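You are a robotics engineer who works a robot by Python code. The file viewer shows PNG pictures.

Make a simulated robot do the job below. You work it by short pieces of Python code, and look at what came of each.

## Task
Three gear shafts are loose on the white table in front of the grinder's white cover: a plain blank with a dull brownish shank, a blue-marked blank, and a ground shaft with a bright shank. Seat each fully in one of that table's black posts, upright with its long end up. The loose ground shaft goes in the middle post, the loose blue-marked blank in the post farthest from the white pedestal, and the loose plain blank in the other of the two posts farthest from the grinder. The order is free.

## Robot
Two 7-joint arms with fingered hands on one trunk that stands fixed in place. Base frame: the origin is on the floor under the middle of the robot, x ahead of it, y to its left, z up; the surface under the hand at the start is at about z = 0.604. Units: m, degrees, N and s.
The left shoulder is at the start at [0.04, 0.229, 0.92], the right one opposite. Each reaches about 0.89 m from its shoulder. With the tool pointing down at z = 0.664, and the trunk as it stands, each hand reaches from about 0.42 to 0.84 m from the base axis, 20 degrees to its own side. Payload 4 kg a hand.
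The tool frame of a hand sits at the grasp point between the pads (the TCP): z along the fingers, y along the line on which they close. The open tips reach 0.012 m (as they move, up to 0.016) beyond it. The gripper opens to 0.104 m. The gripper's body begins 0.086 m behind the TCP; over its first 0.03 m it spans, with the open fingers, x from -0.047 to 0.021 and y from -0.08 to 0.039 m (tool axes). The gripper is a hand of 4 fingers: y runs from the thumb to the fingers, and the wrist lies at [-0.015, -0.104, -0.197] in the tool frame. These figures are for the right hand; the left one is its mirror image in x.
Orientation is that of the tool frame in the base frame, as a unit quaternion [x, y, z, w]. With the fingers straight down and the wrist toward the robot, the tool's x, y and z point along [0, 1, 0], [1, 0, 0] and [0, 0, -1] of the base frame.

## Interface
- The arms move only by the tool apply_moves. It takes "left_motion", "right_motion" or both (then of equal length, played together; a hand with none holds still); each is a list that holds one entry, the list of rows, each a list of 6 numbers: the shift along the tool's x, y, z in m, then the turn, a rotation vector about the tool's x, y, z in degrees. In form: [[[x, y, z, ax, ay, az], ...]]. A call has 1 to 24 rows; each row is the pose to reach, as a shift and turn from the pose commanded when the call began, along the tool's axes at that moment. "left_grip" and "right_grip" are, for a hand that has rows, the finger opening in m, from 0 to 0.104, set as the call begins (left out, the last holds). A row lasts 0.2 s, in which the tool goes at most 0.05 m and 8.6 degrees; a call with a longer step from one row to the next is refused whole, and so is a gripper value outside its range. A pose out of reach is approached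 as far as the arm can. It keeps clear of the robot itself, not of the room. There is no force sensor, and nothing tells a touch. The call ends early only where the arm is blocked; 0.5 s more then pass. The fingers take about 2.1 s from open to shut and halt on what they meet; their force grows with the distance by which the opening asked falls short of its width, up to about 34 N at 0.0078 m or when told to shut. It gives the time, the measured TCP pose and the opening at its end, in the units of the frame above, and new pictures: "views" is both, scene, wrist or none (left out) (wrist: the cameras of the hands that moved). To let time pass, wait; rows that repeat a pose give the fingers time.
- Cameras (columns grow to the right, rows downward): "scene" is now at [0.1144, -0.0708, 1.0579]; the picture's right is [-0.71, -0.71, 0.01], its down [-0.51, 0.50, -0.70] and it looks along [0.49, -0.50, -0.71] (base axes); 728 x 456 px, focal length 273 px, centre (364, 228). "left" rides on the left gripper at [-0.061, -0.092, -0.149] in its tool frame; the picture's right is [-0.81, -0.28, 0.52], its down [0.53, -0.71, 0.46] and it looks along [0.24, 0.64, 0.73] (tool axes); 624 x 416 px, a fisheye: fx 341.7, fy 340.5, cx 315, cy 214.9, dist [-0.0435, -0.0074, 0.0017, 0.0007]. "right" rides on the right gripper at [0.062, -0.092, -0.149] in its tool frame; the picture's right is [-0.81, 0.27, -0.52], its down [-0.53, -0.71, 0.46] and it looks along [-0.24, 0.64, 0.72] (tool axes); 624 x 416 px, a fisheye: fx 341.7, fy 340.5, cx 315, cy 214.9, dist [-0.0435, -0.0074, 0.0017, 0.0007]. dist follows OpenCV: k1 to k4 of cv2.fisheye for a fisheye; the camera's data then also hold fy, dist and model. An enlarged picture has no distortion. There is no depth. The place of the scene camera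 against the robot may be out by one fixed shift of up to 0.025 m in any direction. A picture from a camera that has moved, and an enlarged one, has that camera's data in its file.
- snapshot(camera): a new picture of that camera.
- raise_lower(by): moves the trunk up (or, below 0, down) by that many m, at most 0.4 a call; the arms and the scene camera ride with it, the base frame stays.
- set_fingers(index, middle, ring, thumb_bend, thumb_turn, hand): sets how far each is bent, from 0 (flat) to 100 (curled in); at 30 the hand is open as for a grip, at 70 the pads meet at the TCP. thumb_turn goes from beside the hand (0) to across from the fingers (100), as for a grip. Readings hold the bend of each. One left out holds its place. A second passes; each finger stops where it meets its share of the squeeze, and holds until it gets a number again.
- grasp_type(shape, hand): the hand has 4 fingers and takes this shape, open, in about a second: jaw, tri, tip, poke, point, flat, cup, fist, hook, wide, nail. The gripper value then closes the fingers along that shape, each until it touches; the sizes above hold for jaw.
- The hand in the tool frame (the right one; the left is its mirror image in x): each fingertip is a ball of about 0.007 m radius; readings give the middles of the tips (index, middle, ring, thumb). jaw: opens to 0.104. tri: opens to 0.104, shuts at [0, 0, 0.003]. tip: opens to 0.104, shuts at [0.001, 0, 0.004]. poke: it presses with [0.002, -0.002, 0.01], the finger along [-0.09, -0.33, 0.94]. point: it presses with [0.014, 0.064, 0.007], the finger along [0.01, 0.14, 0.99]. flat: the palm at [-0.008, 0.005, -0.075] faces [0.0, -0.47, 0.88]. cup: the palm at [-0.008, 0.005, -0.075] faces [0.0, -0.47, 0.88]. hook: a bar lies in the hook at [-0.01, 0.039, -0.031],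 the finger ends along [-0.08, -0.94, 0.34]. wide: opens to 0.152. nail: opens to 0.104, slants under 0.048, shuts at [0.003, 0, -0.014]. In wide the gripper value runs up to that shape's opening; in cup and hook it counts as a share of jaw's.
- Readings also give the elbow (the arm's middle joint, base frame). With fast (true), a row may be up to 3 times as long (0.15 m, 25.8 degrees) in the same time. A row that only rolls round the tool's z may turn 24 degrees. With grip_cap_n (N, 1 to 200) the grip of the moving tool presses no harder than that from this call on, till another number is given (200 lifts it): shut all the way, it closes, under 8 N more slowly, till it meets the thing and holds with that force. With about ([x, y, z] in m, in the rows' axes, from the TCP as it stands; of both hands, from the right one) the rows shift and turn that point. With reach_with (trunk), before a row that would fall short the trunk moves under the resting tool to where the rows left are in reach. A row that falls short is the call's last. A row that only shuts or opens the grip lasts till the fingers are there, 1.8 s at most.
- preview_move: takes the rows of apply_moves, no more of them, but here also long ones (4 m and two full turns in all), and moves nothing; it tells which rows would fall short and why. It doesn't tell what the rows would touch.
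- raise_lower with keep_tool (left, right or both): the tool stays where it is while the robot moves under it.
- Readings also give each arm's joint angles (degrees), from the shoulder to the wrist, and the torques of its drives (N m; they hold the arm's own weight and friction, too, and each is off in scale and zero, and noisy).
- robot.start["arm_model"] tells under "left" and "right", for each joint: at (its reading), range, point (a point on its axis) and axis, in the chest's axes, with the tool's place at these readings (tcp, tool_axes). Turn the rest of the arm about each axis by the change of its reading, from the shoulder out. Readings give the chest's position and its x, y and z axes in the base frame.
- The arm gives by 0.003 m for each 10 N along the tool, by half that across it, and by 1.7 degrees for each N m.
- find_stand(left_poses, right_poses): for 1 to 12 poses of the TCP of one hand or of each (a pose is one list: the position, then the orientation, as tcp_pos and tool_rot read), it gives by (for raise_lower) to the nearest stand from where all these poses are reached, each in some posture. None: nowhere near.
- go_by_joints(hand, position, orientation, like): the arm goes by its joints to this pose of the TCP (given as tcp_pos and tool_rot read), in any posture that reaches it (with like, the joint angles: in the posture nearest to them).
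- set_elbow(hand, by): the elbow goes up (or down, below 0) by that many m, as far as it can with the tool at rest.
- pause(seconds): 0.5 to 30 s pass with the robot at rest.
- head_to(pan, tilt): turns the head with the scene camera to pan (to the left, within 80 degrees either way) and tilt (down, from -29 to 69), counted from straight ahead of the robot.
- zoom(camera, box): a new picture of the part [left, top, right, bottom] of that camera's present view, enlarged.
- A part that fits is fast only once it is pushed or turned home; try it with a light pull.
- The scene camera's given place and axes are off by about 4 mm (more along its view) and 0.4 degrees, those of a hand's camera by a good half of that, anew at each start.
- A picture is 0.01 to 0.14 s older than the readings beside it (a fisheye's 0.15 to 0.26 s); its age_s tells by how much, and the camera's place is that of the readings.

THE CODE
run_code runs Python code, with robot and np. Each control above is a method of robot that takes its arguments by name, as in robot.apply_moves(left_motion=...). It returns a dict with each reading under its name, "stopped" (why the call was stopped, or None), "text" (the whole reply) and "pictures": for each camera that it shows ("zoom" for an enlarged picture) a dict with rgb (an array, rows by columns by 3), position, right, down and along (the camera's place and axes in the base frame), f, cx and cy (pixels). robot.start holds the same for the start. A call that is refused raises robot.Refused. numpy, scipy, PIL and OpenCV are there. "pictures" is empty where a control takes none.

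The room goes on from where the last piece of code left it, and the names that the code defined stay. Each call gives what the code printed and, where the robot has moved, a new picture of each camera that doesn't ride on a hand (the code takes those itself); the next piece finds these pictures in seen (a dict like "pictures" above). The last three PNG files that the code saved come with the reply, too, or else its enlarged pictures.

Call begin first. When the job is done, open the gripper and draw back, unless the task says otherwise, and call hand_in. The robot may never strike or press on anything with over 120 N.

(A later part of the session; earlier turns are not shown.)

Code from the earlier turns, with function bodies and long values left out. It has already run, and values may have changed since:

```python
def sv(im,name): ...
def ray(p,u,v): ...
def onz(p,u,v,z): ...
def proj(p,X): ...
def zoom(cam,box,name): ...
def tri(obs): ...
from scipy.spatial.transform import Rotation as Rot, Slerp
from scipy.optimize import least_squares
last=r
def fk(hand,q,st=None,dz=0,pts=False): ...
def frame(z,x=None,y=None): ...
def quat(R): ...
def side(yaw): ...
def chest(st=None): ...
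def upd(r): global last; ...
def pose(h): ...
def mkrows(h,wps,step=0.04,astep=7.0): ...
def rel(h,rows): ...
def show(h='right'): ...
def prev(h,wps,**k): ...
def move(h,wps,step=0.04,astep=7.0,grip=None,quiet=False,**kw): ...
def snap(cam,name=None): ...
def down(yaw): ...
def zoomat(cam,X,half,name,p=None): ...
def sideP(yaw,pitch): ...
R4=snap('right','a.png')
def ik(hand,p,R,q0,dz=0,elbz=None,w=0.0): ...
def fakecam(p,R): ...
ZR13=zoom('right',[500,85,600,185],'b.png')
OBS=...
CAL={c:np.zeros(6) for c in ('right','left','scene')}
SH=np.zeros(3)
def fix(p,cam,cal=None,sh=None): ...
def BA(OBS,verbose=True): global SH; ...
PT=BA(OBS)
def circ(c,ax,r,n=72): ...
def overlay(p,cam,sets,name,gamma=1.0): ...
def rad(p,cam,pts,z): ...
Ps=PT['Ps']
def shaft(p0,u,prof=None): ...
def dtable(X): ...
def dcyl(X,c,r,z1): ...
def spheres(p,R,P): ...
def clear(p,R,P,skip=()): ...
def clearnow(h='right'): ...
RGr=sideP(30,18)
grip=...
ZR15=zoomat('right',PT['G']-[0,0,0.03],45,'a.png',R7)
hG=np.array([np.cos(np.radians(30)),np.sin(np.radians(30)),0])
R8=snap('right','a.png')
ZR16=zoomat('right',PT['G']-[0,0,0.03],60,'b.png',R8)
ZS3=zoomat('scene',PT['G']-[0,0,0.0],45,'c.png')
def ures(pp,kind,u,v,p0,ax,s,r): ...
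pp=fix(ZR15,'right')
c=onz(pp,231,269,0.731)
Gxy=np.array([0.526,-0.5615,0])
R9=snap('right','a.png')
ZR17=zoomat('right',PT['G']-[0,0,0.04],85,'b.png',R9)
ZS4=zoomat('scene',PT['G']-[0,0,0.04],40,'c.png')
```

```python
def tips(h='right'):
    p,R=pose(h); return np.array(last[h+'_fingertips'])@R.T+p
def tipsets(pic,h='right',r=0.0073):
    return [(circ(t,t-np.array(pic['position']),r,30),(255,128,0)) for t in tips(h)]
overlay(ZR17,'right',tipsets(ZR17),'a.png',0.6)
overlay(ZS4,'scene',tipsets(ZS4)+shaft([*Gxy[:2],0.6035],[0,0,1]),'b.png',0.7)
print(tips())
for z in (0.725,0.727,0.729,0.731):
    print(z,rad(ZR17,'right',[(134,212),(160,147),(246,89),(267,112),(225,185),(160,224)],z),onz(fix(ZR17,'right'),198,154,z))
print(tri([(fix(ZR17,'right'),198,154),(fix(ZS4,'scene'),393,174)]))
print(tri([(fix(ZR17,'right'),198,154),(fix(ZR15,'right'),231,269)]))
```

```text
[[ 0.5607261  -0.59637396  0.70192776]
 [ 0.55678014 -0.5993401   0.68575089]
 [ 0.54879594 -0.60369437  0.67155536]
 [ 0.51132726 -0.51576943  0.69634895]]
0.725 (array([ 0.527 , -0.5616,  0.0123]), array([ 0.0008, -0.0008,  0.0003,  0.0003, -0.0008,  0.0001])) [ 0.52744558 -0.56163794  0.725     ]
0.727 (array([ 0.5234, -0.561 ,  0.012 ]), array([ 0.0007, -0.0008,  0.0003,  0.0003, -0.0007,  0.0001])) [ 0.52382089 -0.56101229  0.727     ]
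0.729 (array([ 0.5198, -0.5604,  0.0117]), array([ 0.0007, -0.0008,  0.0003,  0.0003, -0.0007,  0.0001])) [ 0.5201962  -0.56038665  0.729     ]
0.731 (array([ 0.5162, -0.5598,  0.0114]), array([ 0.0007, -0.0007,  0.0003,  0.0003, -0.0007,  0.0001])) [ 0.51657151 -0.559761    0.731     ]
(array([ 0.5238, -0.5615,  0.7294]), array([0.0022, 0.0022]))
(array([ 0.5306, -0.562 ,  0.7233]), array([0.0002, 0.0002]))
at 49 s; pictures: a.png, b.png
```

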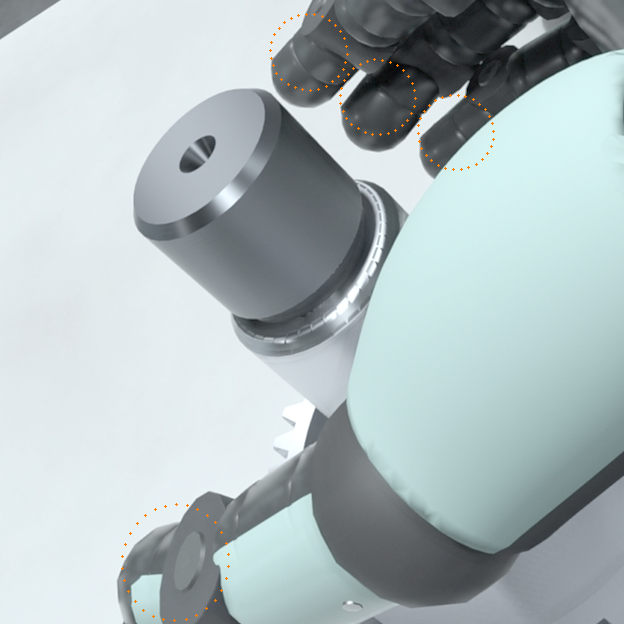

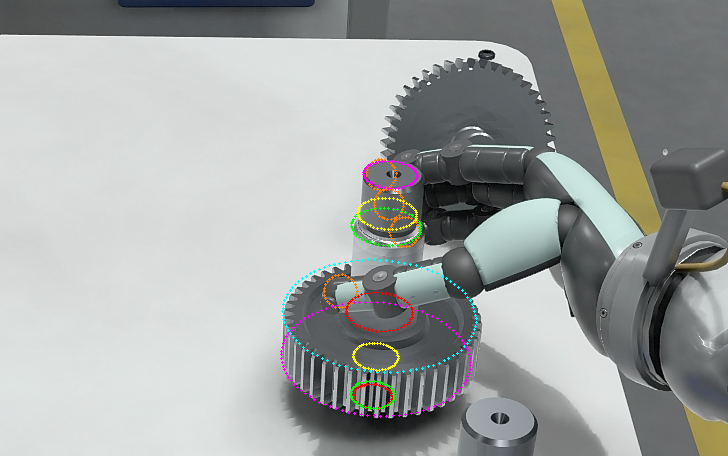

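```python
T17=tips()
FIXED=[('right',ZR17,305,72,T17[0]),('right',ZR17,376,116,T17[1]),('right',ZR17,455,147,T17[2]),('scene',ZS4,338,296,T17[3])]
OBS=[o for o in OBS if not (o[2] is R4 and o[0]=='hFL')]+[('G','right',ZR15,231,269),('G','right',ZR17,198,154),('G','scene',ZS4,393,174),('G','scene',ZS3,388,246),('Bl','scene',ZS4,500,418),('Ps','scene',ZS3,463,229),('hFR','scene',ZS4,487,55)]
def BA(OBS,verbose=True):
    global SH
    names=sorted({o[0] for o in OBS})
    X0=np.array([tri([(o[2],o[3],o[4]) for o in OBS if o[0]==n])[0] for n in names])
    def f(x,det=False):
        cal=dict(right=x[:6],left=x[6:12],scene=x[12:18]); sh=x[18:21]; X=x[21:].reshape(-1,3); e=[];D=[]
        for n,c,p,u,v in OBS:
            pp=fix(p,c,cal[c],sh); d=ray(pp,u,v); w=X[names.index(n)]-pp['position']; rr=w-d*(w@d)
            s=np.hypot(0.0007,np.linalg.norm(w)*np.hypot(0.002,0.7/p['f']))
            e+=list(rr/s); D.append((n,c,(rr*1000).round(1).tolist()))
        for c,p,u,v,Y in FIXED:
            pp=fix(p,c,cal[c],sh); d=ray(pp,u,v); w=Y-pp['position']; rr=w-d*(w@d)
            e+=list(rr/0.0012); D.append(('fixed',c,(rr*1000).round(1).tolist()))
        for c,(st,sr) in dict(right=(0.0025,0.004),left=(0.0025,0.004),scene=(0.004,0.007)).items():
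            e+=list(cal[c][:3]/st)+list(cal[c][3:]/sr)
        e+=list(sh/0.015)
        zs=[X[names.index(n)][2] for n in ('hFL','hFR','hNR')]; e+=list((np.array(zs)-np.mean(zs))/0.0007); e.append((np.mean(zs)-0.604)/0.004)
        zs=[X[names.index(n)][2] for n in 'DMCB']; e+=list((np.array(zs)-np.mean(zs))/0.0005)
        e.append((X[names.index('G')][2]-X[names.index('Bl')][2])/0.0003)
        return D if det else np.array(e)
    s=least_squares(f,np.r_[np.zeros(21),X0.ravel()],x_scale=0.001)
    x=s.x; CAL.update(right=x[:6],left=x[6:12],scene=x[12:18]); SH=x[18:21]
    PT={n:x[21:].reshape(-1,3)[i] for i,n in enumerate(names)}
    if verbose:
        for c in CAL: print(c,(CAL[c][:3]*1000).round(1),np.degrees(CAL[c][3:]).round(2))
        print('shift',SH.round(4),'cost',s.cost)
        for n in PT: print(n,PT[n].round(4))
        for d in f(x,True): print(d)
    return PT
PT=BA(OBS)
upd(robot.pause(seconds=0.5)); show()
```

```text
right [-5.3 -2.7  0.1] [-0.35 -0.32 -0.29]
left [-1.1  0.   1.9] [-0.   -0.03  0.02]
scene [-0.3 -0.7  0.9] [-0.05 -0.32 -0.46]
shift [ 0.0144 -0.0088 -0.0009] cost 35.965867041756
B [ 1.0503 -0.2251  0.7163]
Bl [ 0.3845 -0.4621  0.7298]
C [ 0.8594 -0.4209  0.7163]
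D [ 0.6828 -0.3054  0.7163]
G [ 0.5262 -0.5628  0.7298]
M [ 0.8848 -0.2594  0.7165]
Ps [ 0.5787 -0.6989  0.666 ]
hFL [ 1.3277 -0.2919  0.6026]
hFR [ 0.7264 -0.899   0.6027]
hNR [ 0.223  -0.3984  0.6026]
('D', 'right', [0.2, 0.2, 0.4])
('D', 'left', [0.1, 0.5, -0.2])
('D', 'scene', [-0.1, -0.7, 0.2])
('D', 'right', [-0.9, 0.2, -0.3])
('D', 'right', [0.7, -0.3, 0.2])
('M', 'right', [0.6, 0.6, 1.4])
('M', 'left', [-0.5, 0.6, -0.9])
('M', 'scene', [-0.0, 1.1, -0.6])
('M', 'right', [-0.1, -2.1, -0.7])
('M', 'right', [0.1, 1.0, -0.1])
('C', 'right', [1.1, 0.6, 1.9])
('C', 'left', [1.7, 1.1, 0.9])
('C', 'scene', [1.0, 1.8, 0.4])
('C', 'right', [-1.2, -2.5, -0.5])
('C', 'right', [-0.2, 2.3, -0.6])
('B', 'right', [0.6, 0.6, 1.8])
('B', 'left', [-0.1, -1.0, 0.2])
('B', 'scene', [-0.2, -0.6, -0.2])
('B', 'right', [-0.1, 0.3, -0.2])
('hFL', 'right', [0.1, 1.2, 0.6])
('hFL', 'left', [-0.7, -2.1, -0.5])
('hFL', 'right', [0.3, 0.4, 0.4])
('hFR', 'right', [-1.4, 0.7, -1.4])
('hFR', 'right', [0.0, -0.1, 0.1])
('hFR', 'right', [1.4, 0.3, -0.2])
('hFR', 'right', [0.1, -1.6, 2.1])
('G', 'right', [-0.8, 1.0, -1.1])
('G', 'right', [0.4, -1.3, -0.1])
('G', 'right', [0.1, 0.5, -0.2])
('G', 'scene', [-0.4, 0.4, -1.1])
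('Bl', 'right', [-0.3, -0.3, -0.1])
('Bl', 'scene', [-0.0, 0.2, -0.2])
('Ps', 'right', [-0.4, 0.1, -0.2])
('Ps', 'right', [-0.3, -0.2, 0.1])
('Ps', 'scene', [0.7, -0.1, 0.9])
('Ps', 'right', [0.9, 0.2, -0.5])
('hNR', 'right', [-0.1, 0.2, 0.0])
('hNR', 'scene', [0.1, -0.4, 0.3])
('G', 'right', [-1.1, -0.3, -0.6])
('G', 'right', [1.0, -0.3, 1.8])
('G', 'scene', [-0.2, 0.6, -1.0])
('G', 'scene', [0.1, 0.8, -0.9])
('Bl', 'scene', [0.5, 0.3, 0.0])
('Ps', 'scene', [0.1, -0.1, 0.2])
('hFR', 'scene', [-0.1, 0.5, -1.0])
('fixed', 'right', [-0.2, -2.0, 0.7])
('fixed', 'right', [0.1, -1.7, 0.9])
('fixed', 'right', [0.1, -0.9, 0.5])
('fixed', 'scene', [-0.5, -1.7, 1.4])
right t 49.0 pos [ 0.5315 -0.559   0.6963] z [ 0.826  0.471 -0.309] x [0.269 0.152 0.951] w 0.079 q [-21.4, 52.0, 23.3, 100.4, 45.3, -17.2, 89.1] elb [-0.0095, -0.508, 0.7453] tau [5.88, 15.61, 10.38, 4.96, -0.11, 0.77, -0.07] chest [0.013, -0.0008, 0.944] stopped None
at 49 s; pictures: scene
```

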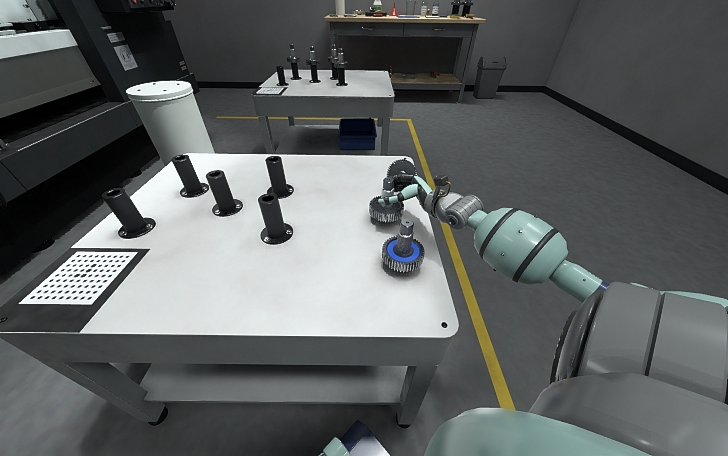

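```python
def nudge(h,dp=(0,0,0),dr=(0,0,0),n=1,grip=None,hold=0,quiet=False,**kw):
    p,R=pose(h); a=R.T@np.array(dp,float); b=R.T@np.array(dr,float)
    rows=[list(map(float,np.r_[a,b]*(i+1)/n)) for i in range(n)]; rows+=[rows[-1]]*hold
    A={h+'_motion':[rows]}
    if grip is not None: A[h+'_grip']=grip
    upd(robot.apply_moves(**A,**kw))
    if not quiet: show(h)
    return last
nudge('right',(0,0,-0.005),n=2,grip=0.046,hold=3)
print(last['right_fingertips'])
TAU0=np.array(last['right_joint torques'])
grip('right',0.0,1); show()
R10=snap('right')
ZR18=zoomat('right',PT['G']-[0,0,0.04],85,'a.png',R10)
overlay(ZR18,'right',shaft([*PT['G'][:2],0.6025],[0,0,1]),'a.png')
ZS5=zoomat('scene',PT['G']-[0,0,0.04],40,'b.png')
overlay(ZS5,'scene',shaft([*PT['G'][:2],0.6025],[0,0,1]),'c.png')
```

```text
right t 50.5 pos [ 0.5319 -0.5593  0.6905] z [ 0.826  0.471 -0.309] x [0.269 0.152 0.951] w 0.0435 q [-21.5, 51.9, 22.8, 99.8, 45.5, -16.3, 88.8] elb [-0.0086, -0.508, 0.7475] tau [5.43, 15.24, 10.54, 5.13, -0.13, 0.73, -0.11] chest [0.013, -0.0008, 0.944] stopped None
[[0.0056, 0.0291, 0.0038], [-0.0102, 0.0287, 0.0035], [-0.0275, 0.0315, -0.0005], [0.0004, -0.0286, 0.0037]]
w 0.0181 [71.0, 70.0, 62.0, 84.0, 100.0] [[0.0068, 0.0065, 0.0009], [-0.0117, 0.0094, -0.0005], [-0.0265, 0.0189, -0.0011], [0.0007, -0.001, -0.0028]] None
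right t 52.0 pos [ 0.5329 -0.559   0.6921] z [ 0.827  0.471 -0.307] x [0.266 0.154 0.952] w 0.0181 q [-21.3, 51.9, 22.8, 99.8, 45.4, -16.3, 88.8] elb [-0.0086, -0.508, 0.7475] tau [3.42, 14.88, 6.49, 5.39, 0.13, 0.26, -0.13] chest [0.0131, -0.0005, 0.944] stopped None
at 52 s; pictures: scene, a.png, b.png, c.png
```

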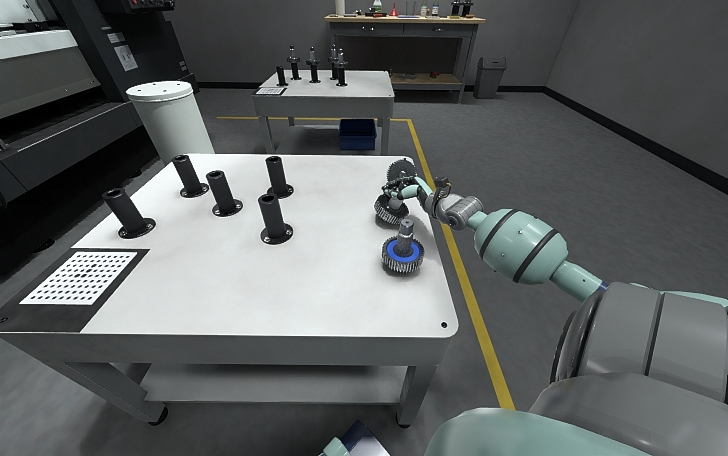

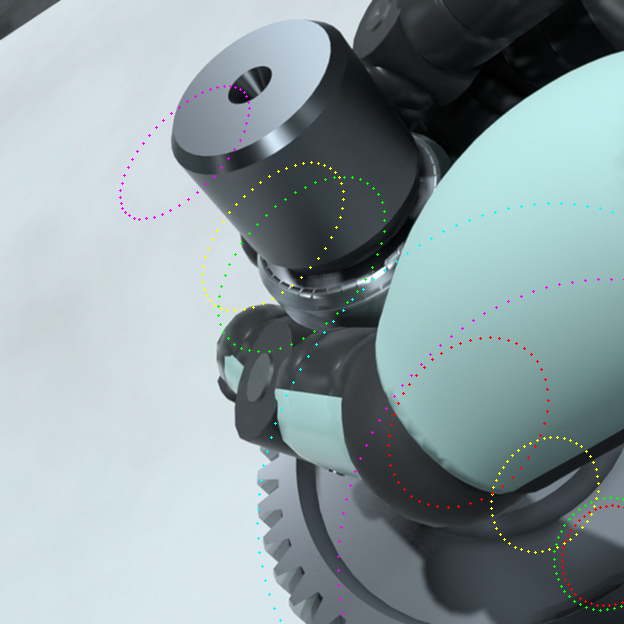

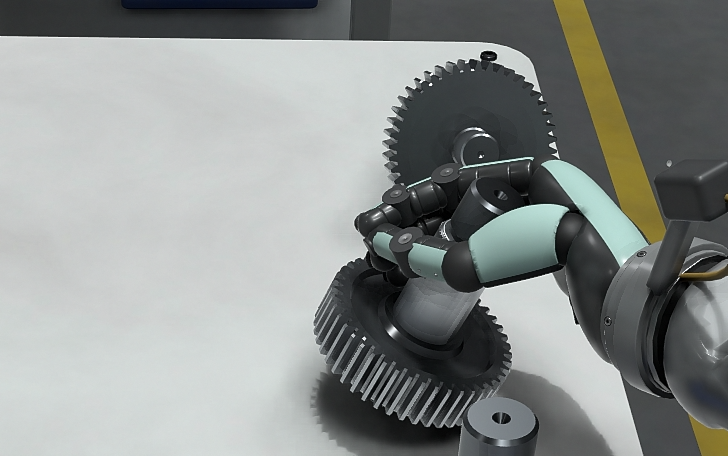

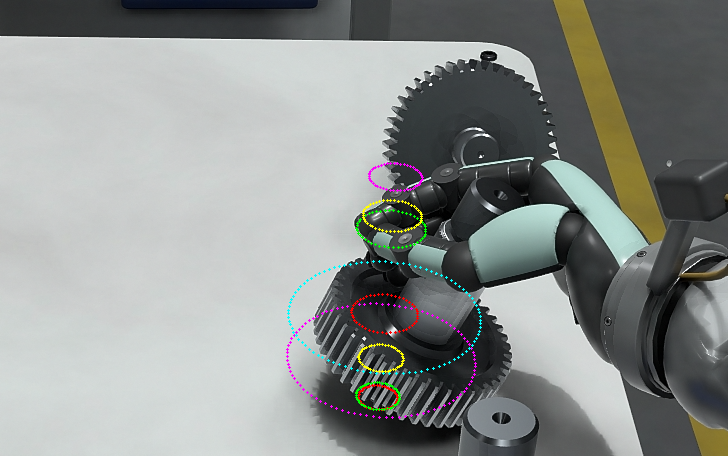

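```python
top=tri([(fix(ZR18,'right'),250,84),(fix(ZS5,'scene'),502,194)]); print(top)
def fitshaft(obs,p0,ax,prior=None,verbose=True):
    ax=np.array(ax,float);ax/=np.linalg.norm(ax)
    a=np.cross(ax,[1,0,0] if abs(ax[0])<0.8 else [0,1,0]);a/=np.linalg.norm(a);b=np.cross(ax,a)
    O=[(fix(p,c),k,u,v,s,r) for p,c,k,u,v,s,r in obs]
    def un(x):
        A=ax+a*x[3]+b*x[4]; return np.array(p0)+x[:3],A/np.linalg.norm(A)
    def f(x):
        P,A=un(x); e=[]
        for pp,k,u,v,s,r in O: e+=ures(pp,k,u,v,P,A,s,r)
        if prior: e+=list(prior(P,A))
        e+=list(x[:3]*1e-3)+list(x[3:]*1e-4)
        return np.array(e)*1000
    s=least_squares(f,np.zeros(5),diff_step=None,x_scale=[.001,.001,.001,.01,.01],loss='soft_l1')
    P,A=un(s.x)
    if verbose: print('p0',P.round(4),'axis',A.round(3),'tilt',np.degrees(np.arccos(A[2])).round(1),'res',s.fun[:-5].round(1))
    return P,A
LS=0.127
obs=[(ZR18,'right','pt',250,84,LS,0),(ZS5,'scene','pt',502,194,LS,0),
(ZS5,'scene','sil',395,305,0,0.0165),(ZS5,'scene','sil',470,313,0,0.0165),(ZS5,'scene','circ',314,330,0.025,0.0465),(ZS5,'scene','circ',440,428,0.025,0.0465),(ZS5,'scene','circ',370,400,0.025,0.0465),(ZS5,'scene','circ',512,355,0.051,0.0465),
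(ZR18,'right','sil',205,185,0,0.0135),(ZR18,'right','sil',380,93,0,0.0135),(ZR18,'right','circ',259,510,0.051,0.0465),(ZR18,'right','circ',293,608,0.051,0.0465)]
P0,A0=fitshaft(obs,[0.526,-0.563,0.604],[-0.3,-0.15,0.93])
overlay(ZS5,'scene',shaft(P0,A0),'a.png'); overlay(ZR18,'right',shaft(P0,A0),'b.png')
p,R=pose('right'); print('in tool',R.T@(P0-p),R.T@A0,[ (R.T@(P0+A0*s-p)).round(4) for s in (0.051,0.075,0.1,0.127)])
```

```text
(array([ 0.4654, -0.5598,  0.7547]), array([0.0051, 0.0051]))
p0 [ 0.5148 -0.5653  0.6205] axis [-0.289 -0.007  0.957] tilt 16.8 res [-4.7 -0.5 -8.9  6.   3.8  0.5 -0.1  0.6 -3.7 -3.5  0.1  3.  -1.3 -6.4
  0.4  1.3]
in tool [-0.07390442 -0.00372756  0.00405144] [ 0.83313934 -0.1346188  -0.53642952] [array([-0.0314, -0.0106, -0.0233]), array([-0.0114, -0.0138, -0.0362]), array([ 0.0094, -0.0172, -0.0496]), array([ 0.0319, -0.0208, -0.0641])]
at 52 s; pictures: a.png, b.png
```

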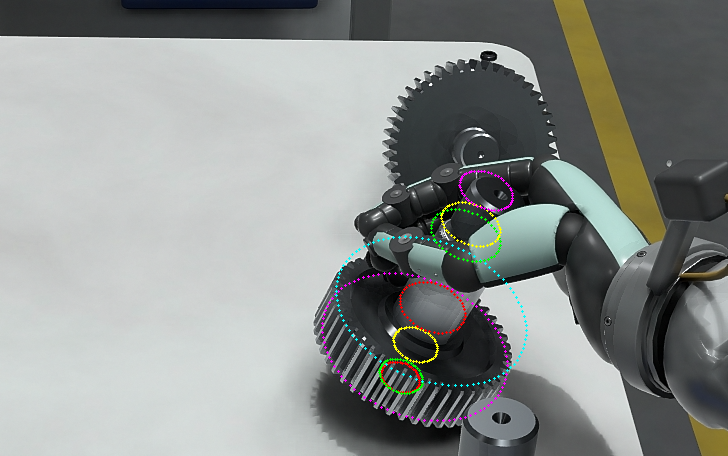

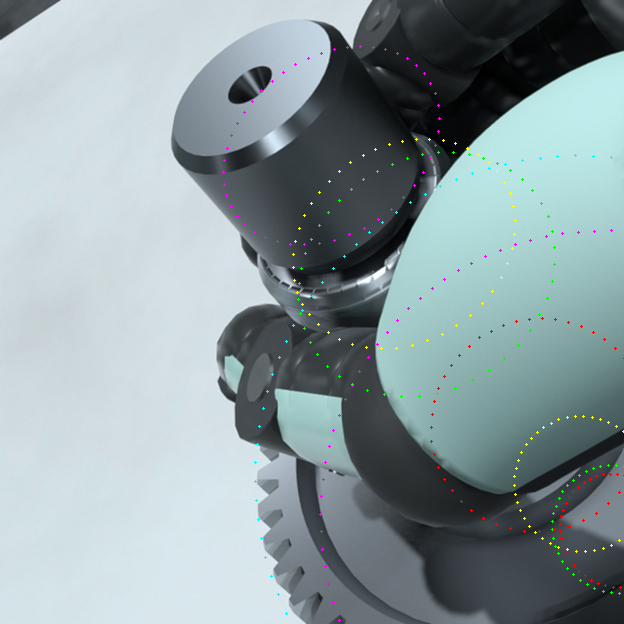

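```python
upd(robot.pause(seconds=0.5)); show(); print(last['right_bend'],last['right_fingertips'])
R10=snap('right','c.png')
ZR18=zoomat('right',PT['G']-[0.01,0,0.04],100,'a.png',R10)
ZS5=zoomat('scene',PT['G']-[0,0,0.05],40,'b.png')
```

```text
right t 52.8 pos [ 0.5322 -0.5605  0.6931] z [ 0.827  0.472 -0.306] x [0.264 0.155 0.952] w 0.0035 q [-21.5, 52.0, 23.0, 99.8, 45.4, -16.3, 88.8] elb [-0.0084, -0.5083, 0.7465] tau [3.2, 14.24, 7.24, 4.54, -0.05, 0.13, -0.1] chest [0.0128, -0.0006, 0.944] stopped None
[71.0, 72.0, 66.0, 69.0, 100.0] [[0.0062, 0.006, 0.0028], [-0.0116, 0.0032, 0.0012], [-0.0272, 0.0139, -0.0011], [0.0005, 0.0014, -0.0022]]
at 53 s; pictures: scene, c.png, a.png, b.png
```

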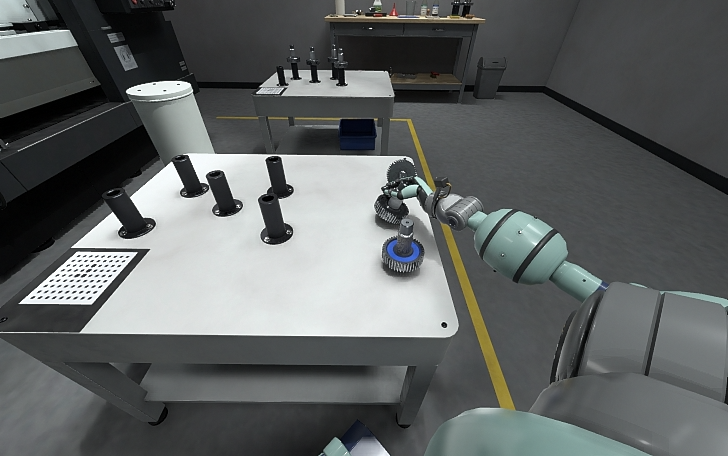

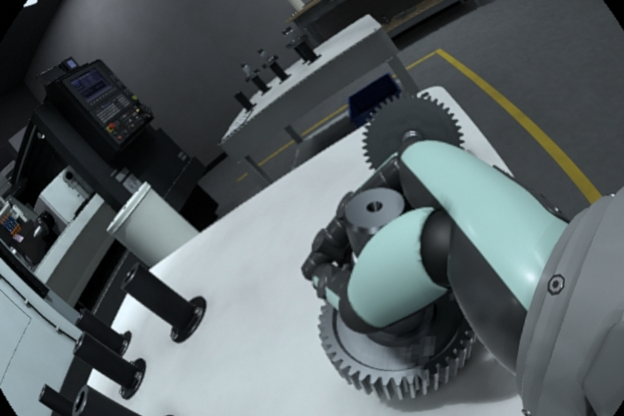

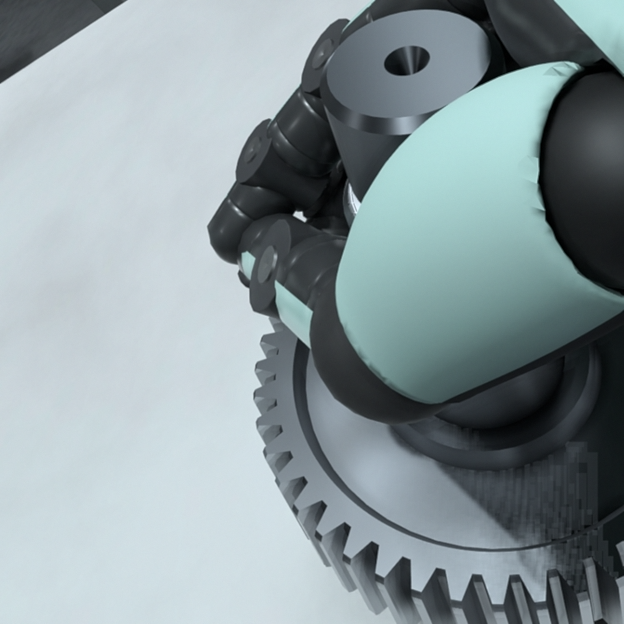

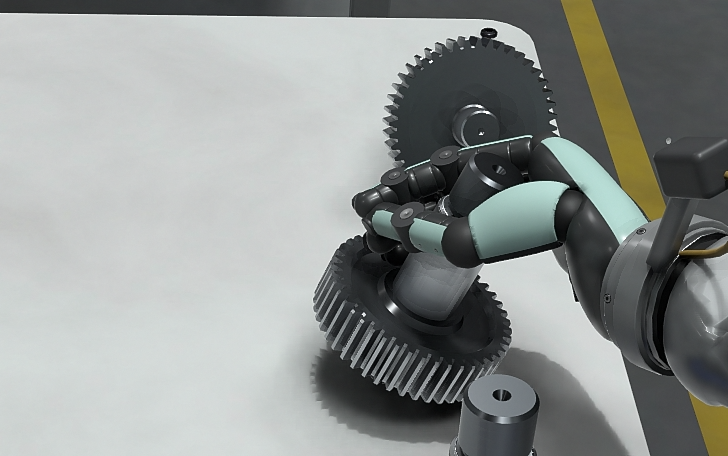

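```python
top=tri([(fix(ZR18,'right'),407,61),(fix(ZS5,'scene'),500,170)]); print(top)
obs=[(ZR18,'right','pt',407,61,LS,0),(ZS5,'scene','pt',500,170,LS,0),
(ZS5,'scene','sil',395,283,0,0.0165),(ZS5,'scene','sil',469,290,0,0.0165),(ZS5,'scene','circ',314,307,0.025,0.0465),(ZS5,'scene','circ',440,404,0.025,0.0465),(ZS5,'scene','circ',367,374,0.025,0.0465),(ZS5,'scene','circ',512,331,0.051,0.0465),
(ZR18,'right','circ',255,372,0.051,0.0465),(ZR18,'right','circ',288,508,0.051,0.0465),(ZR18,'right','circ',432,601,0.051,0.0465)]
P0,A0=fitshaft(obs,[0.526,-0.563,0.604],[-0.35,-0.2,0.9])
overlay(ZS5,'scene',shaft(P0,A0),'a.png'); overlay(ZR18,'right',shaft(P0,A0),'b.png')
p,R=pose('right'); print('in tool',R.T@(P0-p),R.T@A0,[ (R.T@(P0+A0*s-p)).round(4) for s in (0.051,0.075,0.1,0.127)])
print('lowest short',circ(P0,A0,0.0105)[:,2].min(),'lowest gear',circ(P0+A0*0.025,A0,0.0465)[:,2].min())
```

```text
(array([ 0.4862, -0.5886,  0.7288]), array([0.0003, 0.0003]))
p0 [ 0.5213 -0.5595  0.6093] axis [-0.268 -0.238  0.934] tilt 21.0 res [-0.4 -0.4 -0.3  0.4  0.1  0.3 -0.9 -0.  -0.5 -0.8  1.   0.2 -0.1 -0.2
  0.8]
in tool [-0.08252454 -0.00663277  0.01710025] [ 0.78114415  0.07748793 -0.61952355] [array([-0.0427, -0.0027, -0.0145]), array([-0.0239, -0.0008, -0.0294]), array([-0.0044,  0.0011, -0.0449]), array([ 0.0167,  0.0032, -0.0616])]
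lowest short 0.6055116191757705 lowest gear 0.6159463291185162
at 53 s; pictures: a.png, b.png
```

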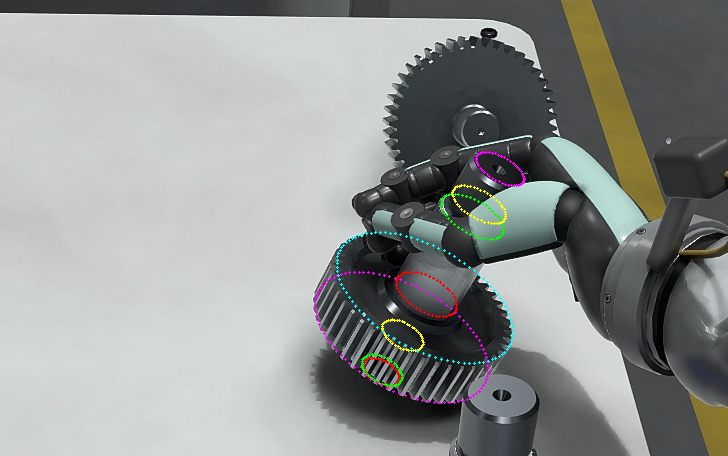

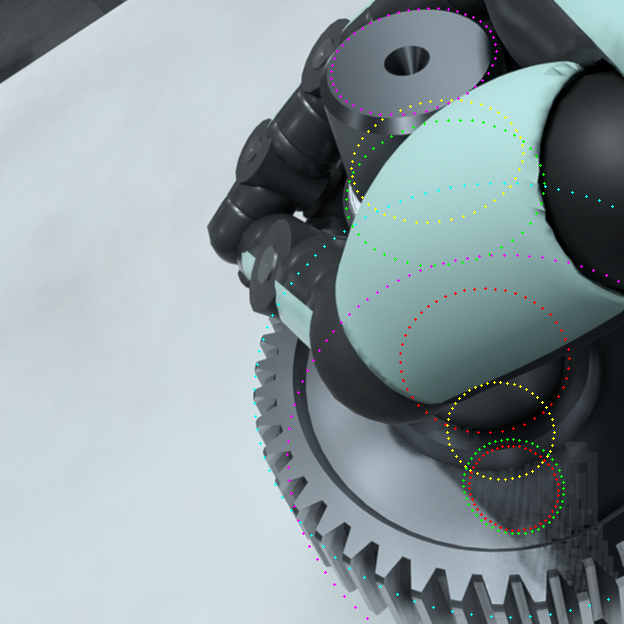

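```python
def turn_about(h,c,rv,n,extra=(0,0,0),**kw):
    p,R=pose(h); rows=[]
    for i in range(1,n+1):
        s=i/n; Q=Rot.from_rotvec(np.radians(np.array(rv))*s).as_matrix()
        rows.append((np.array(c)+Q@(p-c)+np.array(extra)*s,Q@R))
    upd(robot.apply_moves(**{h+'_motion':[rel(h,rows)]},**kw)); show(h)
cpts=circ(P0,A0,0.0098); cp=cpts[cpts[:,2].argmin()]; cp[2]=0.604
axr=np.cross(A0,[0,0,1]); axr/=np.linalg.norm(axr)
pin,Rin=pose('right'); P0t=Rin.T@(P0-pin); A0t=Rin.T@A0
turn_about('right',cp,axr*13,7,extra=(0,0,0.001)); clearnow()
upd(robot.pause(seconds=0.5)); print(last['right_bend'],last['right_fingertips'])
p,R=pose('right')
R10=snap('right')
ZR18=zoomat('right',p+R@(P0t+A0t*0.08),100,'a.png',R10); overlay(ZR18,'right',shaft(p+R@P0t,R@A0t),'a.png')
ZS5=zoomat('scene',PT['G']-[0,0,0.05],40,'b.png'); overlay(ZS5,'scene',shaft(p+R@P0t,R@A0t),'b.png')
```

```text
right t 54.6 pos [ 0.5465 -0.5441  0.6878] z [ 0.756  0.407 -0.513] x [0.423 0.293 0.857] w 0.0 q [-16.0, 53.9, 19.5, 103.4, 34.7, -31.3, 91.1] elb [0.0146, -0.514, 0.753] tau [4.75, 15.4, 8.93, 3.78, -0.16, 0.27, -0.14] chest [0.0123, -0.0005, 0.9444] stopped None
clear {'table': (0.083, 'hand'), 'blue': (0.024, 'hand')}
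[70.0, 72.0, 68.0, 72.0, 100.0] [[0.0074, 0.005, 0.0036], [-0.0085, 0.0013, 0.0021], [-0.0272, 0.0112, -0.0006], [0.0014, 0.0017, -0.0019]]
at 55 s; pictures: scene, a.png, b.png
```

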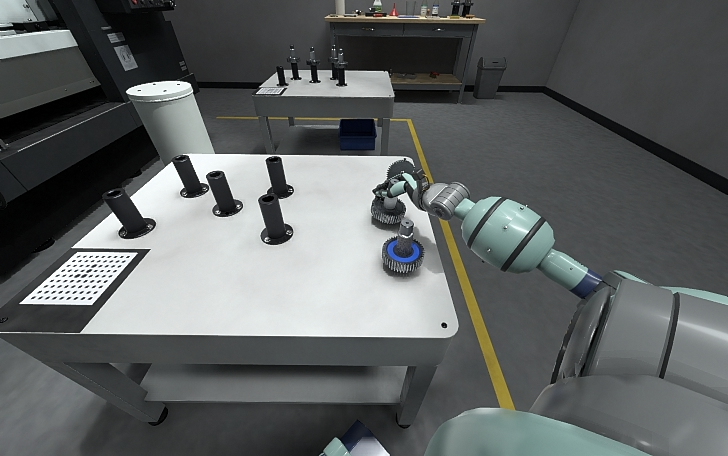

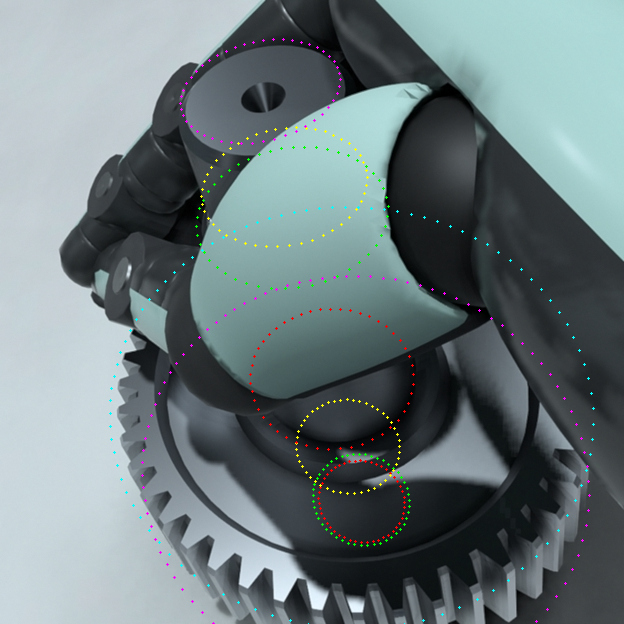

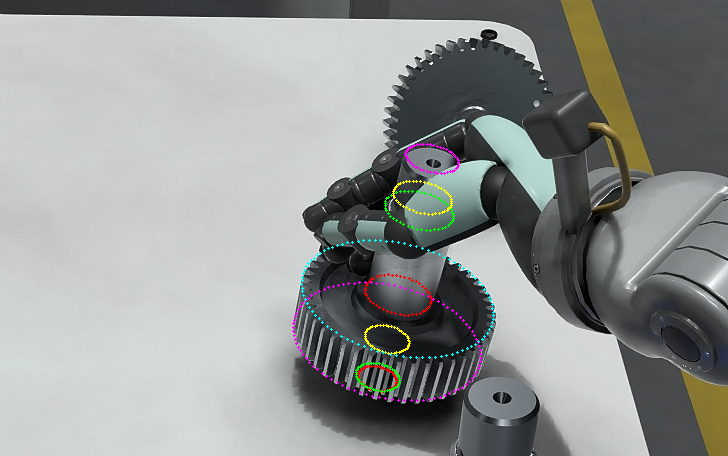

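```python
def pred_clear(p,R):
    q,e,ea,PP=ik('right',p,R,last['right_joint angles'],elbz=last['right_elbow'][2]); return clear(p,R,PP)
p,R=pose('right'); Q=Rot.from_rotvec(np.radians(axr*8)).as_matrix()
pc=pred_clear(cp+Q@(p-cp),Q@R); print(pc)
if pc['blue'][0]>0.012:
    turn_about('right',cp,axr*8,5,extra=(0,0,0.001)); clearnow()
    upd(robot.pause(seconds=0.7)); print(last['right_bend'],last['right_fingertips'])
    R10=snap('right')
    ZR18=zoomat('right',PT['G']-[0,0,0.04],100,'a.png',R10); overlay(ZR18,'right',shaft([0.5225,-0.5595,0.603],[0,0,1]),'a.png')
    ZS5=zoomat('scene',PT['G']-[0,0,0.05],40,'b.png'); overlay(ZS5,'scene',shaft([0.5225,-0.5595,0.603],[0,0,1]),'b.png')
```

```text
{'table': (0.089, 'hand'), 'blue': (0.018, 'hand')}
right t 56.5 pos [ 0.5548 -0.5388  0.6828] z [ 0.694  0.356 -0.626] x [0.507 0.375 0.776] w 0.0 q [-11.8, 56.3, 15.1, 104.2, 31.0, -39.0, 90.8] elb [0.0326, -0.5201, 0.7574] tau [5.61, 15.17, 8.01, 3.84, -0.09, 0.15, -0.22] chest [0.0122, -0.0005, 0.9444] stopped None
clear {'table': (0.09, 'hand'), 'blue': (0.02, 'hand')}
[70.0, 72.0, 69.0, 73.0, 100.0] [[0.0074, 0.005, 0.0036], [-0.0094, 0.0019, 0.0023], [-0.0272, 0.0094, -0.0001], [0.0006, 0.0027, -0.0023]]
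at 57 s; pictures: scene, a.png, b.png
```

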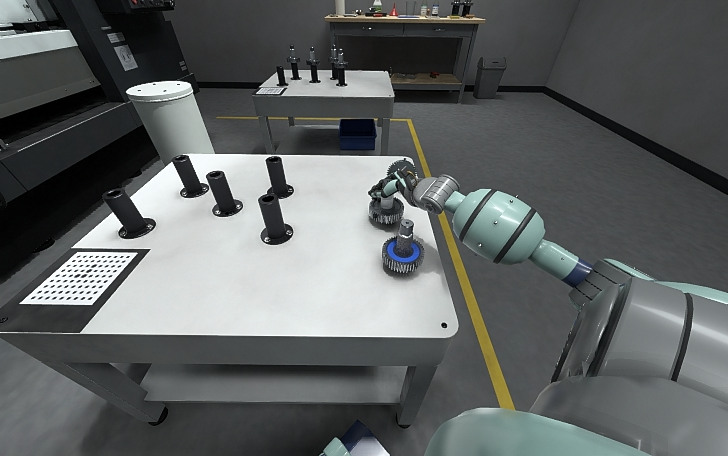

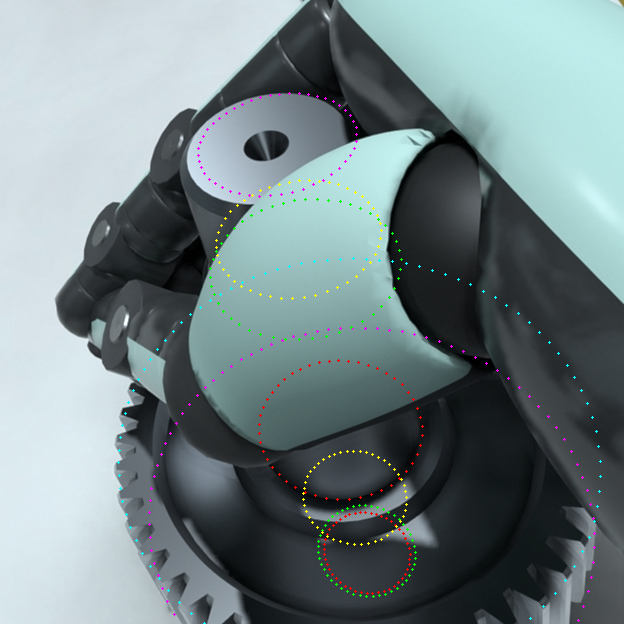

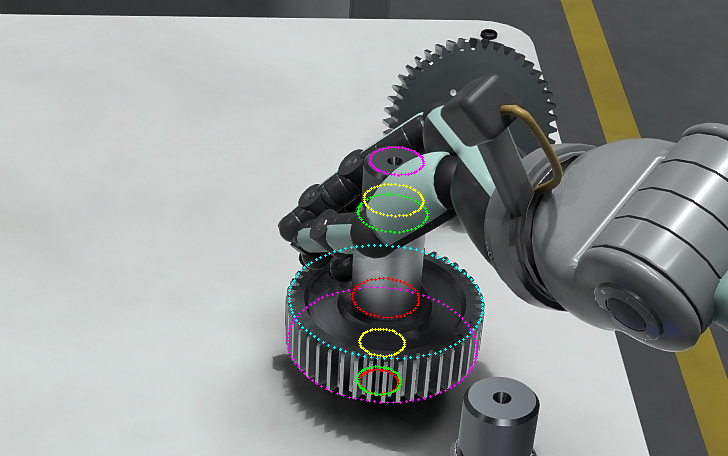

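```python
nudge('right',(-0.001,-0.001,0.005),n=4)
grip('right',0.03,1); grip('right',0.075,1)
upd(robot.pause(seconds=0.5))
R10=snap('right','a.png')
ZS5=zoomat('scene',PT['G']-[0,0,0.05],40,'b.png'); overlay(ZS5,'scene',shaft([0.5235,-0.559,0.603],[0,0,1]),'b.png')
```

```text
right t 58.5 pos [ 0.555  -0.5398  0.6858] z [ 0.694  0.36  -0.624] x [0.506 0.372 0.778] w 0.0 q [-12.2, 56.8, 15.8, 104.5, 31.9, -39.3, 90.7] elb [0.0305, -0.5201, 0.7626] tau [7.51, 16.44, 10.97, 4.35, -0.31, 0.6, -0.11] chest [0.0125, -0.0008, 0.9444] stopped None
w 0.0327 [58.0, 59.0, 58.0, 57.0, 100.0] [[0.0058, 0.0218, 0.0043], [-0.0101, 0.0219, 0.0026], [-0.0272, 0.0232, 0.0003], [-0.0003, -0.0227, 0.0024]] None
w 0.0716 [41.0, 42.0, 41.0, 44.0, 99.0] [[0.0062, 0.0446, 0.004], [-0.0111, 0.0437, 0.0037], [-0.0268, 0.0449, 0.0004], [-0.0002, -0.0447, 0.0037]] None
at 62 s; pictures: scene, a.png, b.png
```

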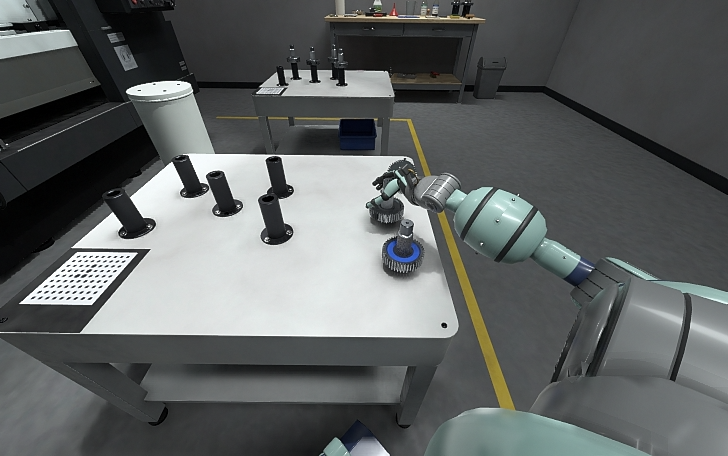

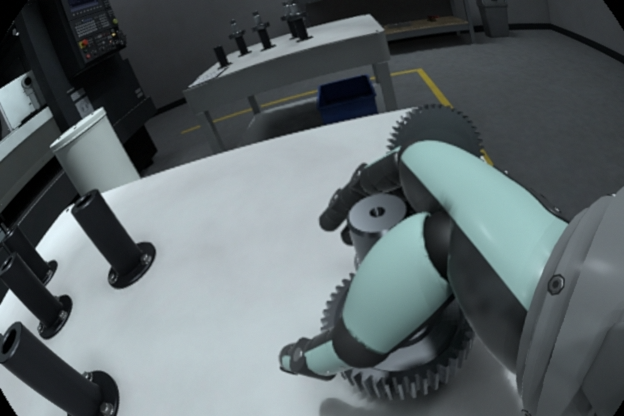

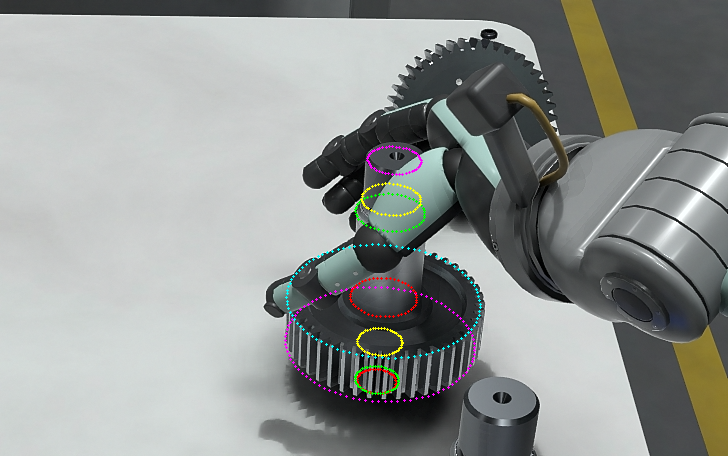

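```python
p,R=pose('right')
RG2=sideP(30,14)
Gxy=np.array([0.523,-0.560,0])
w=[(p-0.02*hG+[0,0,0.008],R),(Gxy-0.004*hG+[0,0,0.705],RG2)]
for pp_,RR_ in mkrows('right',w,0.01,6): print(pred_clear(pp_,RR_))
move('right',w,step=0.008,astep=4); clearnow()
upd(robot.grasp_type(shape='tri',hand='right')); print(last['right_bend'],last['right_fingertips'],last['right_gripper_width'])
upd(robot.pause(seconds=0.5))
R11=snap('right','a.png')
ZR19=zoomat('right',PT['G']-[0,0,0.03],70,'b.png',R11)
ZS6=zoomat('scene',PT['G']-[0,0,0.05],40,'c.png')
```

```text
{'table': (0.097, 'hand'), 'blue': (0.026, 'hand')}
{'table': (0.1, 'hand'), 'blue': (0.03, 'hand')}
{'table': (0.103, 'hand'), 'blue': (0.033, 'hand')}
{'table': (0.097, 'hand'), 'blue': (0.035, 'hand')}
{'table': (0.092, 'hand'), 'blue': (0.038, 'hand')}
{'table': (0.086, 'hand'), 'blue': (0.042, 'hand')}
{'table': (0.081, 'hand'), 'blue': (0.047, 'hand')}
{'table': (0.073, 'hand'), 'blue': (0.052, 'hand')}
right t 64.4 pos [ 0.5173 -0.5605  0.7025] z [ 0.839  0.485 -0.246] x [0.215 0.12  0.969] w 0.0717 q [-25.8, 51.7, 25.8, 101.0, 49.8, -12.1, 87.6] elb [-0.0246, -0.5102, 0.7511] tau [5.14, 15.12, 10.18, 5.26, -0.13, 0.69, -0.1] chest [0.0122, -0.0008, 0.9444] stopped None
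  err [-0.0022  0.0015 -0.0025] 0.31
clear {'table': (0.072, 'hand'), 'blue': (0.05, 'hand')}
[32.0, 30.0, 92.0, 34.0, 98.0] [[0.0079, 0.0553, 0.0038], [-0.0084, 0.0588, 0.0037], [-0.0244, -0.0076, -0.0501], [-0.0005, -0.0591, 0.001]] 0.0971
at 67 s; pictures: scene, a.png, b.png, c.png
```

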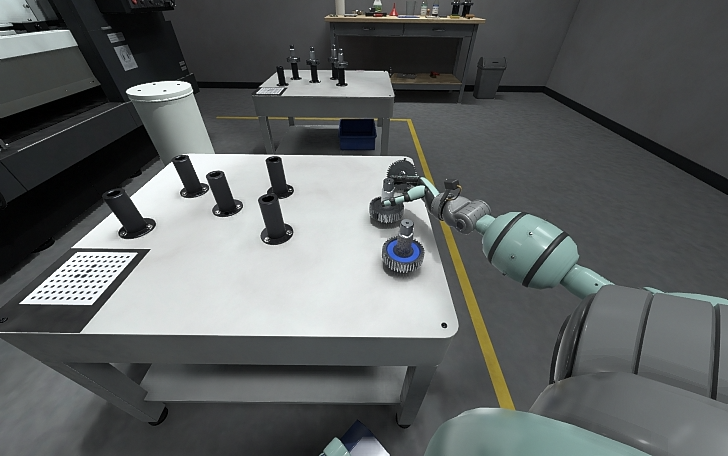

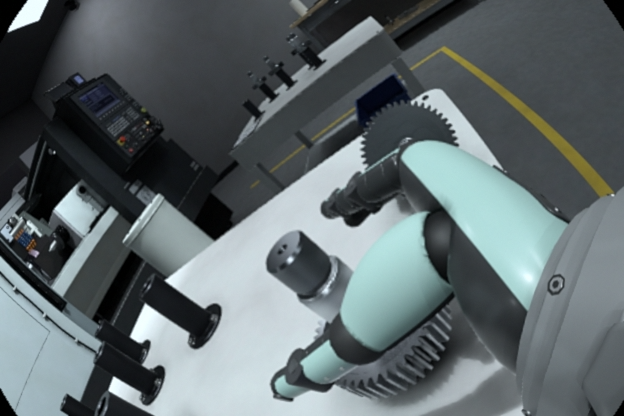

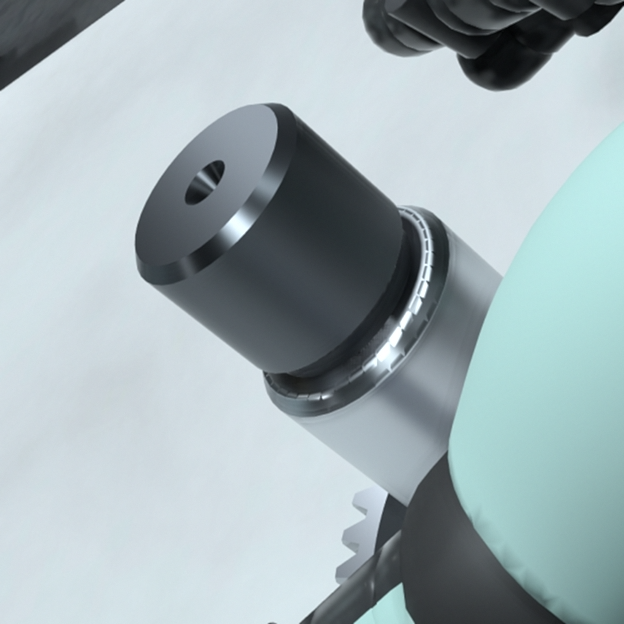

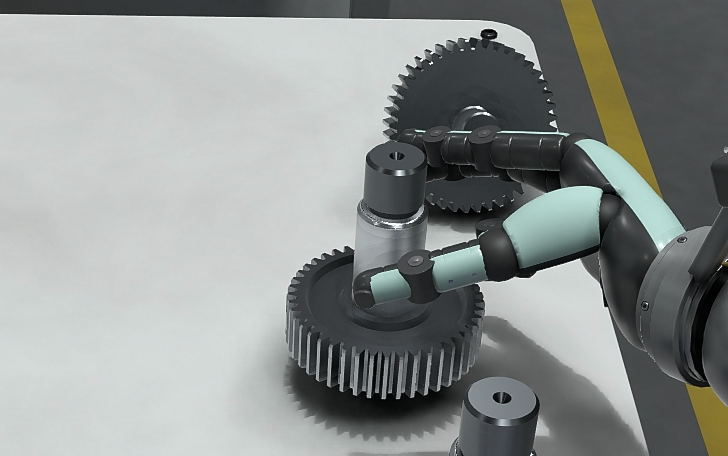

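```python
t1=tri([(fix(ZR19,'right'),205,182),(fix(ZS6,'scene'),396,156)]); print(t1)
print(onz(fix(ZS6,'scene'),396,156,0.7298), onz(fix(ZR19,'right'),205,182,0.7298))
obs=[(ZR19,'right','pt',205,182,LS,0),(ZR19,'right','sil',200,323,0,0.0137),(ZR19,'right','sil',350,165,0,0.0137),(ZR19,'right','sil',340,452,0,0.0165),(ZR19,'right','sil',480,253,0,0.0165),(ZR19,'right','circ',342,541,0.051,0.0465)]
P1,A1=fitshaft(obs,[0.523,-0.56,0.603],[0,0,1],prior=lambda P,A:[A[0]*0.3,A[1]*0.3])
p,R=pose('right'); print(p); yG=np.array([0.5,-0.866,0])
print('rel h,y', (P1-p)@hG,(P1-p)@yG, (t1[0]-p)@hG,(t1[0]-p)@yG)
overlay(ZS6,'scene',tipsets(ZS6)+shaft(P1,A1),'a.png',0.7); overlay(ZR19,'right',tipsets(ZR19)+shaft(P1,A1),'b.png',0.7)
```

```text
(array([ 0.5251, -0.5622,  0.7304]), array([0.0001, 0.0001]))
[ 0.52590153 -0.56318339  0.7298    ] [ 0.52614362 -0.56225109  0.7298    ]
p0 [ 0.5221 -0.5619  0.6043] axis [0. 0. 1.] tilt 0.0 res [-0.1 -0.  -0.3  0.2 -0.2 -0.5 -0.1  0.4  0.1  0.1]
[ 0.5177 -0.5606  0.7029]
rel h,y 0.0031345414389439704 0.0033465127797192846 0.005608587988004791 0.005085600000000021
at 67 s; pictures: a.png, b.png
```

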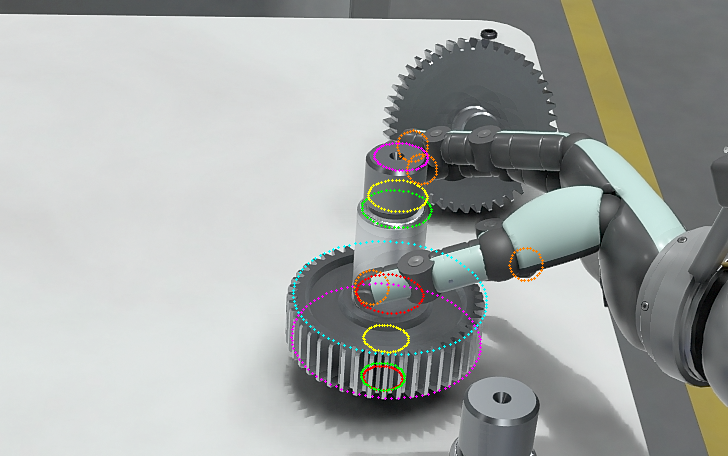

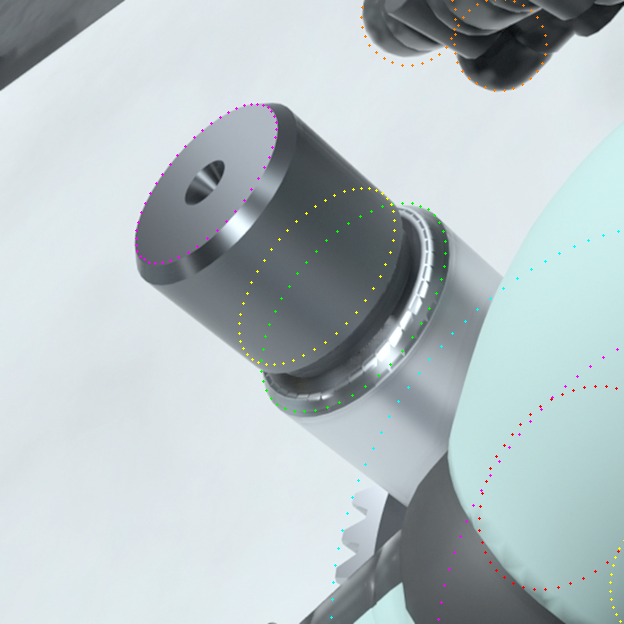

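```python
nudge('right',0.0025*hG+0.004*yG+[0,0,-0.0145],n=5,hold=2)
grip('right',0.042,3)
def look2(X=None,half=70,sh=40,ov=None):
    global Rl_,ZRl,ZSl
    upd(robot.pause(seconds=0.5))
    p,R=pose('right'); X=p if X is None else X
    Rl_=snap('right'); ZRl=zoomat('right',p+R@np.array([0.005,0,0.0]),half,'a.png',Rl_)
    ZSl=zoomat('scene',X,sh,'b.png')
    if ov is not None:
        overlay(ZRl,'right',ov,'a.png'); overlay(ZSl,'scene',ov,'b.png')
look2(PT['G']-[0,0,0.05]); show(); print(last['right_fingertips'])
```

```text
right t 70.1 pos [ 0.523  -0.5636  0.6878] z [ 0.838  0.486 -0.248] x [0.216 0.122 0.969] w 0.0973 q [-24.4, 52.2, 22.7, 98.3, 50.2, -9.6, 86.9] elb [-0.0195, -0.507, 0.752] tau [5.25, 15.11, 10.73, 4.98, -0.12, 0.68, -0.11] chest [0.0122, -0.0007, 0.9444] stopped None
w 0.0413 [54.0, 54.0, 95.0, 55.0, 100.0] [[0.0093, 0.0281, 0.0037], [-0.009, 0.0281, 0.0046], [-0.0249, -0.0072, -0.0552], [0.0004, -0.0291, 0.0036]] None
right t 72.7 pos [ 0.523  -0.5637  0.6879] z [ 0.838  0.486 -0.248] x [0.216 0.122 0.969] w 0.0414 q [-24.3, 52.2, 22.7, 98.3, 50.2, -9.6, 86.9] elb [-0.0195, -0.507, 0.752] tau [4.85, 15.51, 10.73, 4.8, -0.03, 0.74, -0.12] chest [0.0122, -0.0007, 0.9444] stopped None
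[[0.0093, 0.0281, 0.0037], [-0.009, 0.0281, 0.0046], [-0.0249, -0.0072, -0.0552], [0.0004, -0.0291, 0.0036]]
at 73 s; pictures: scene, a.png, b.png
```

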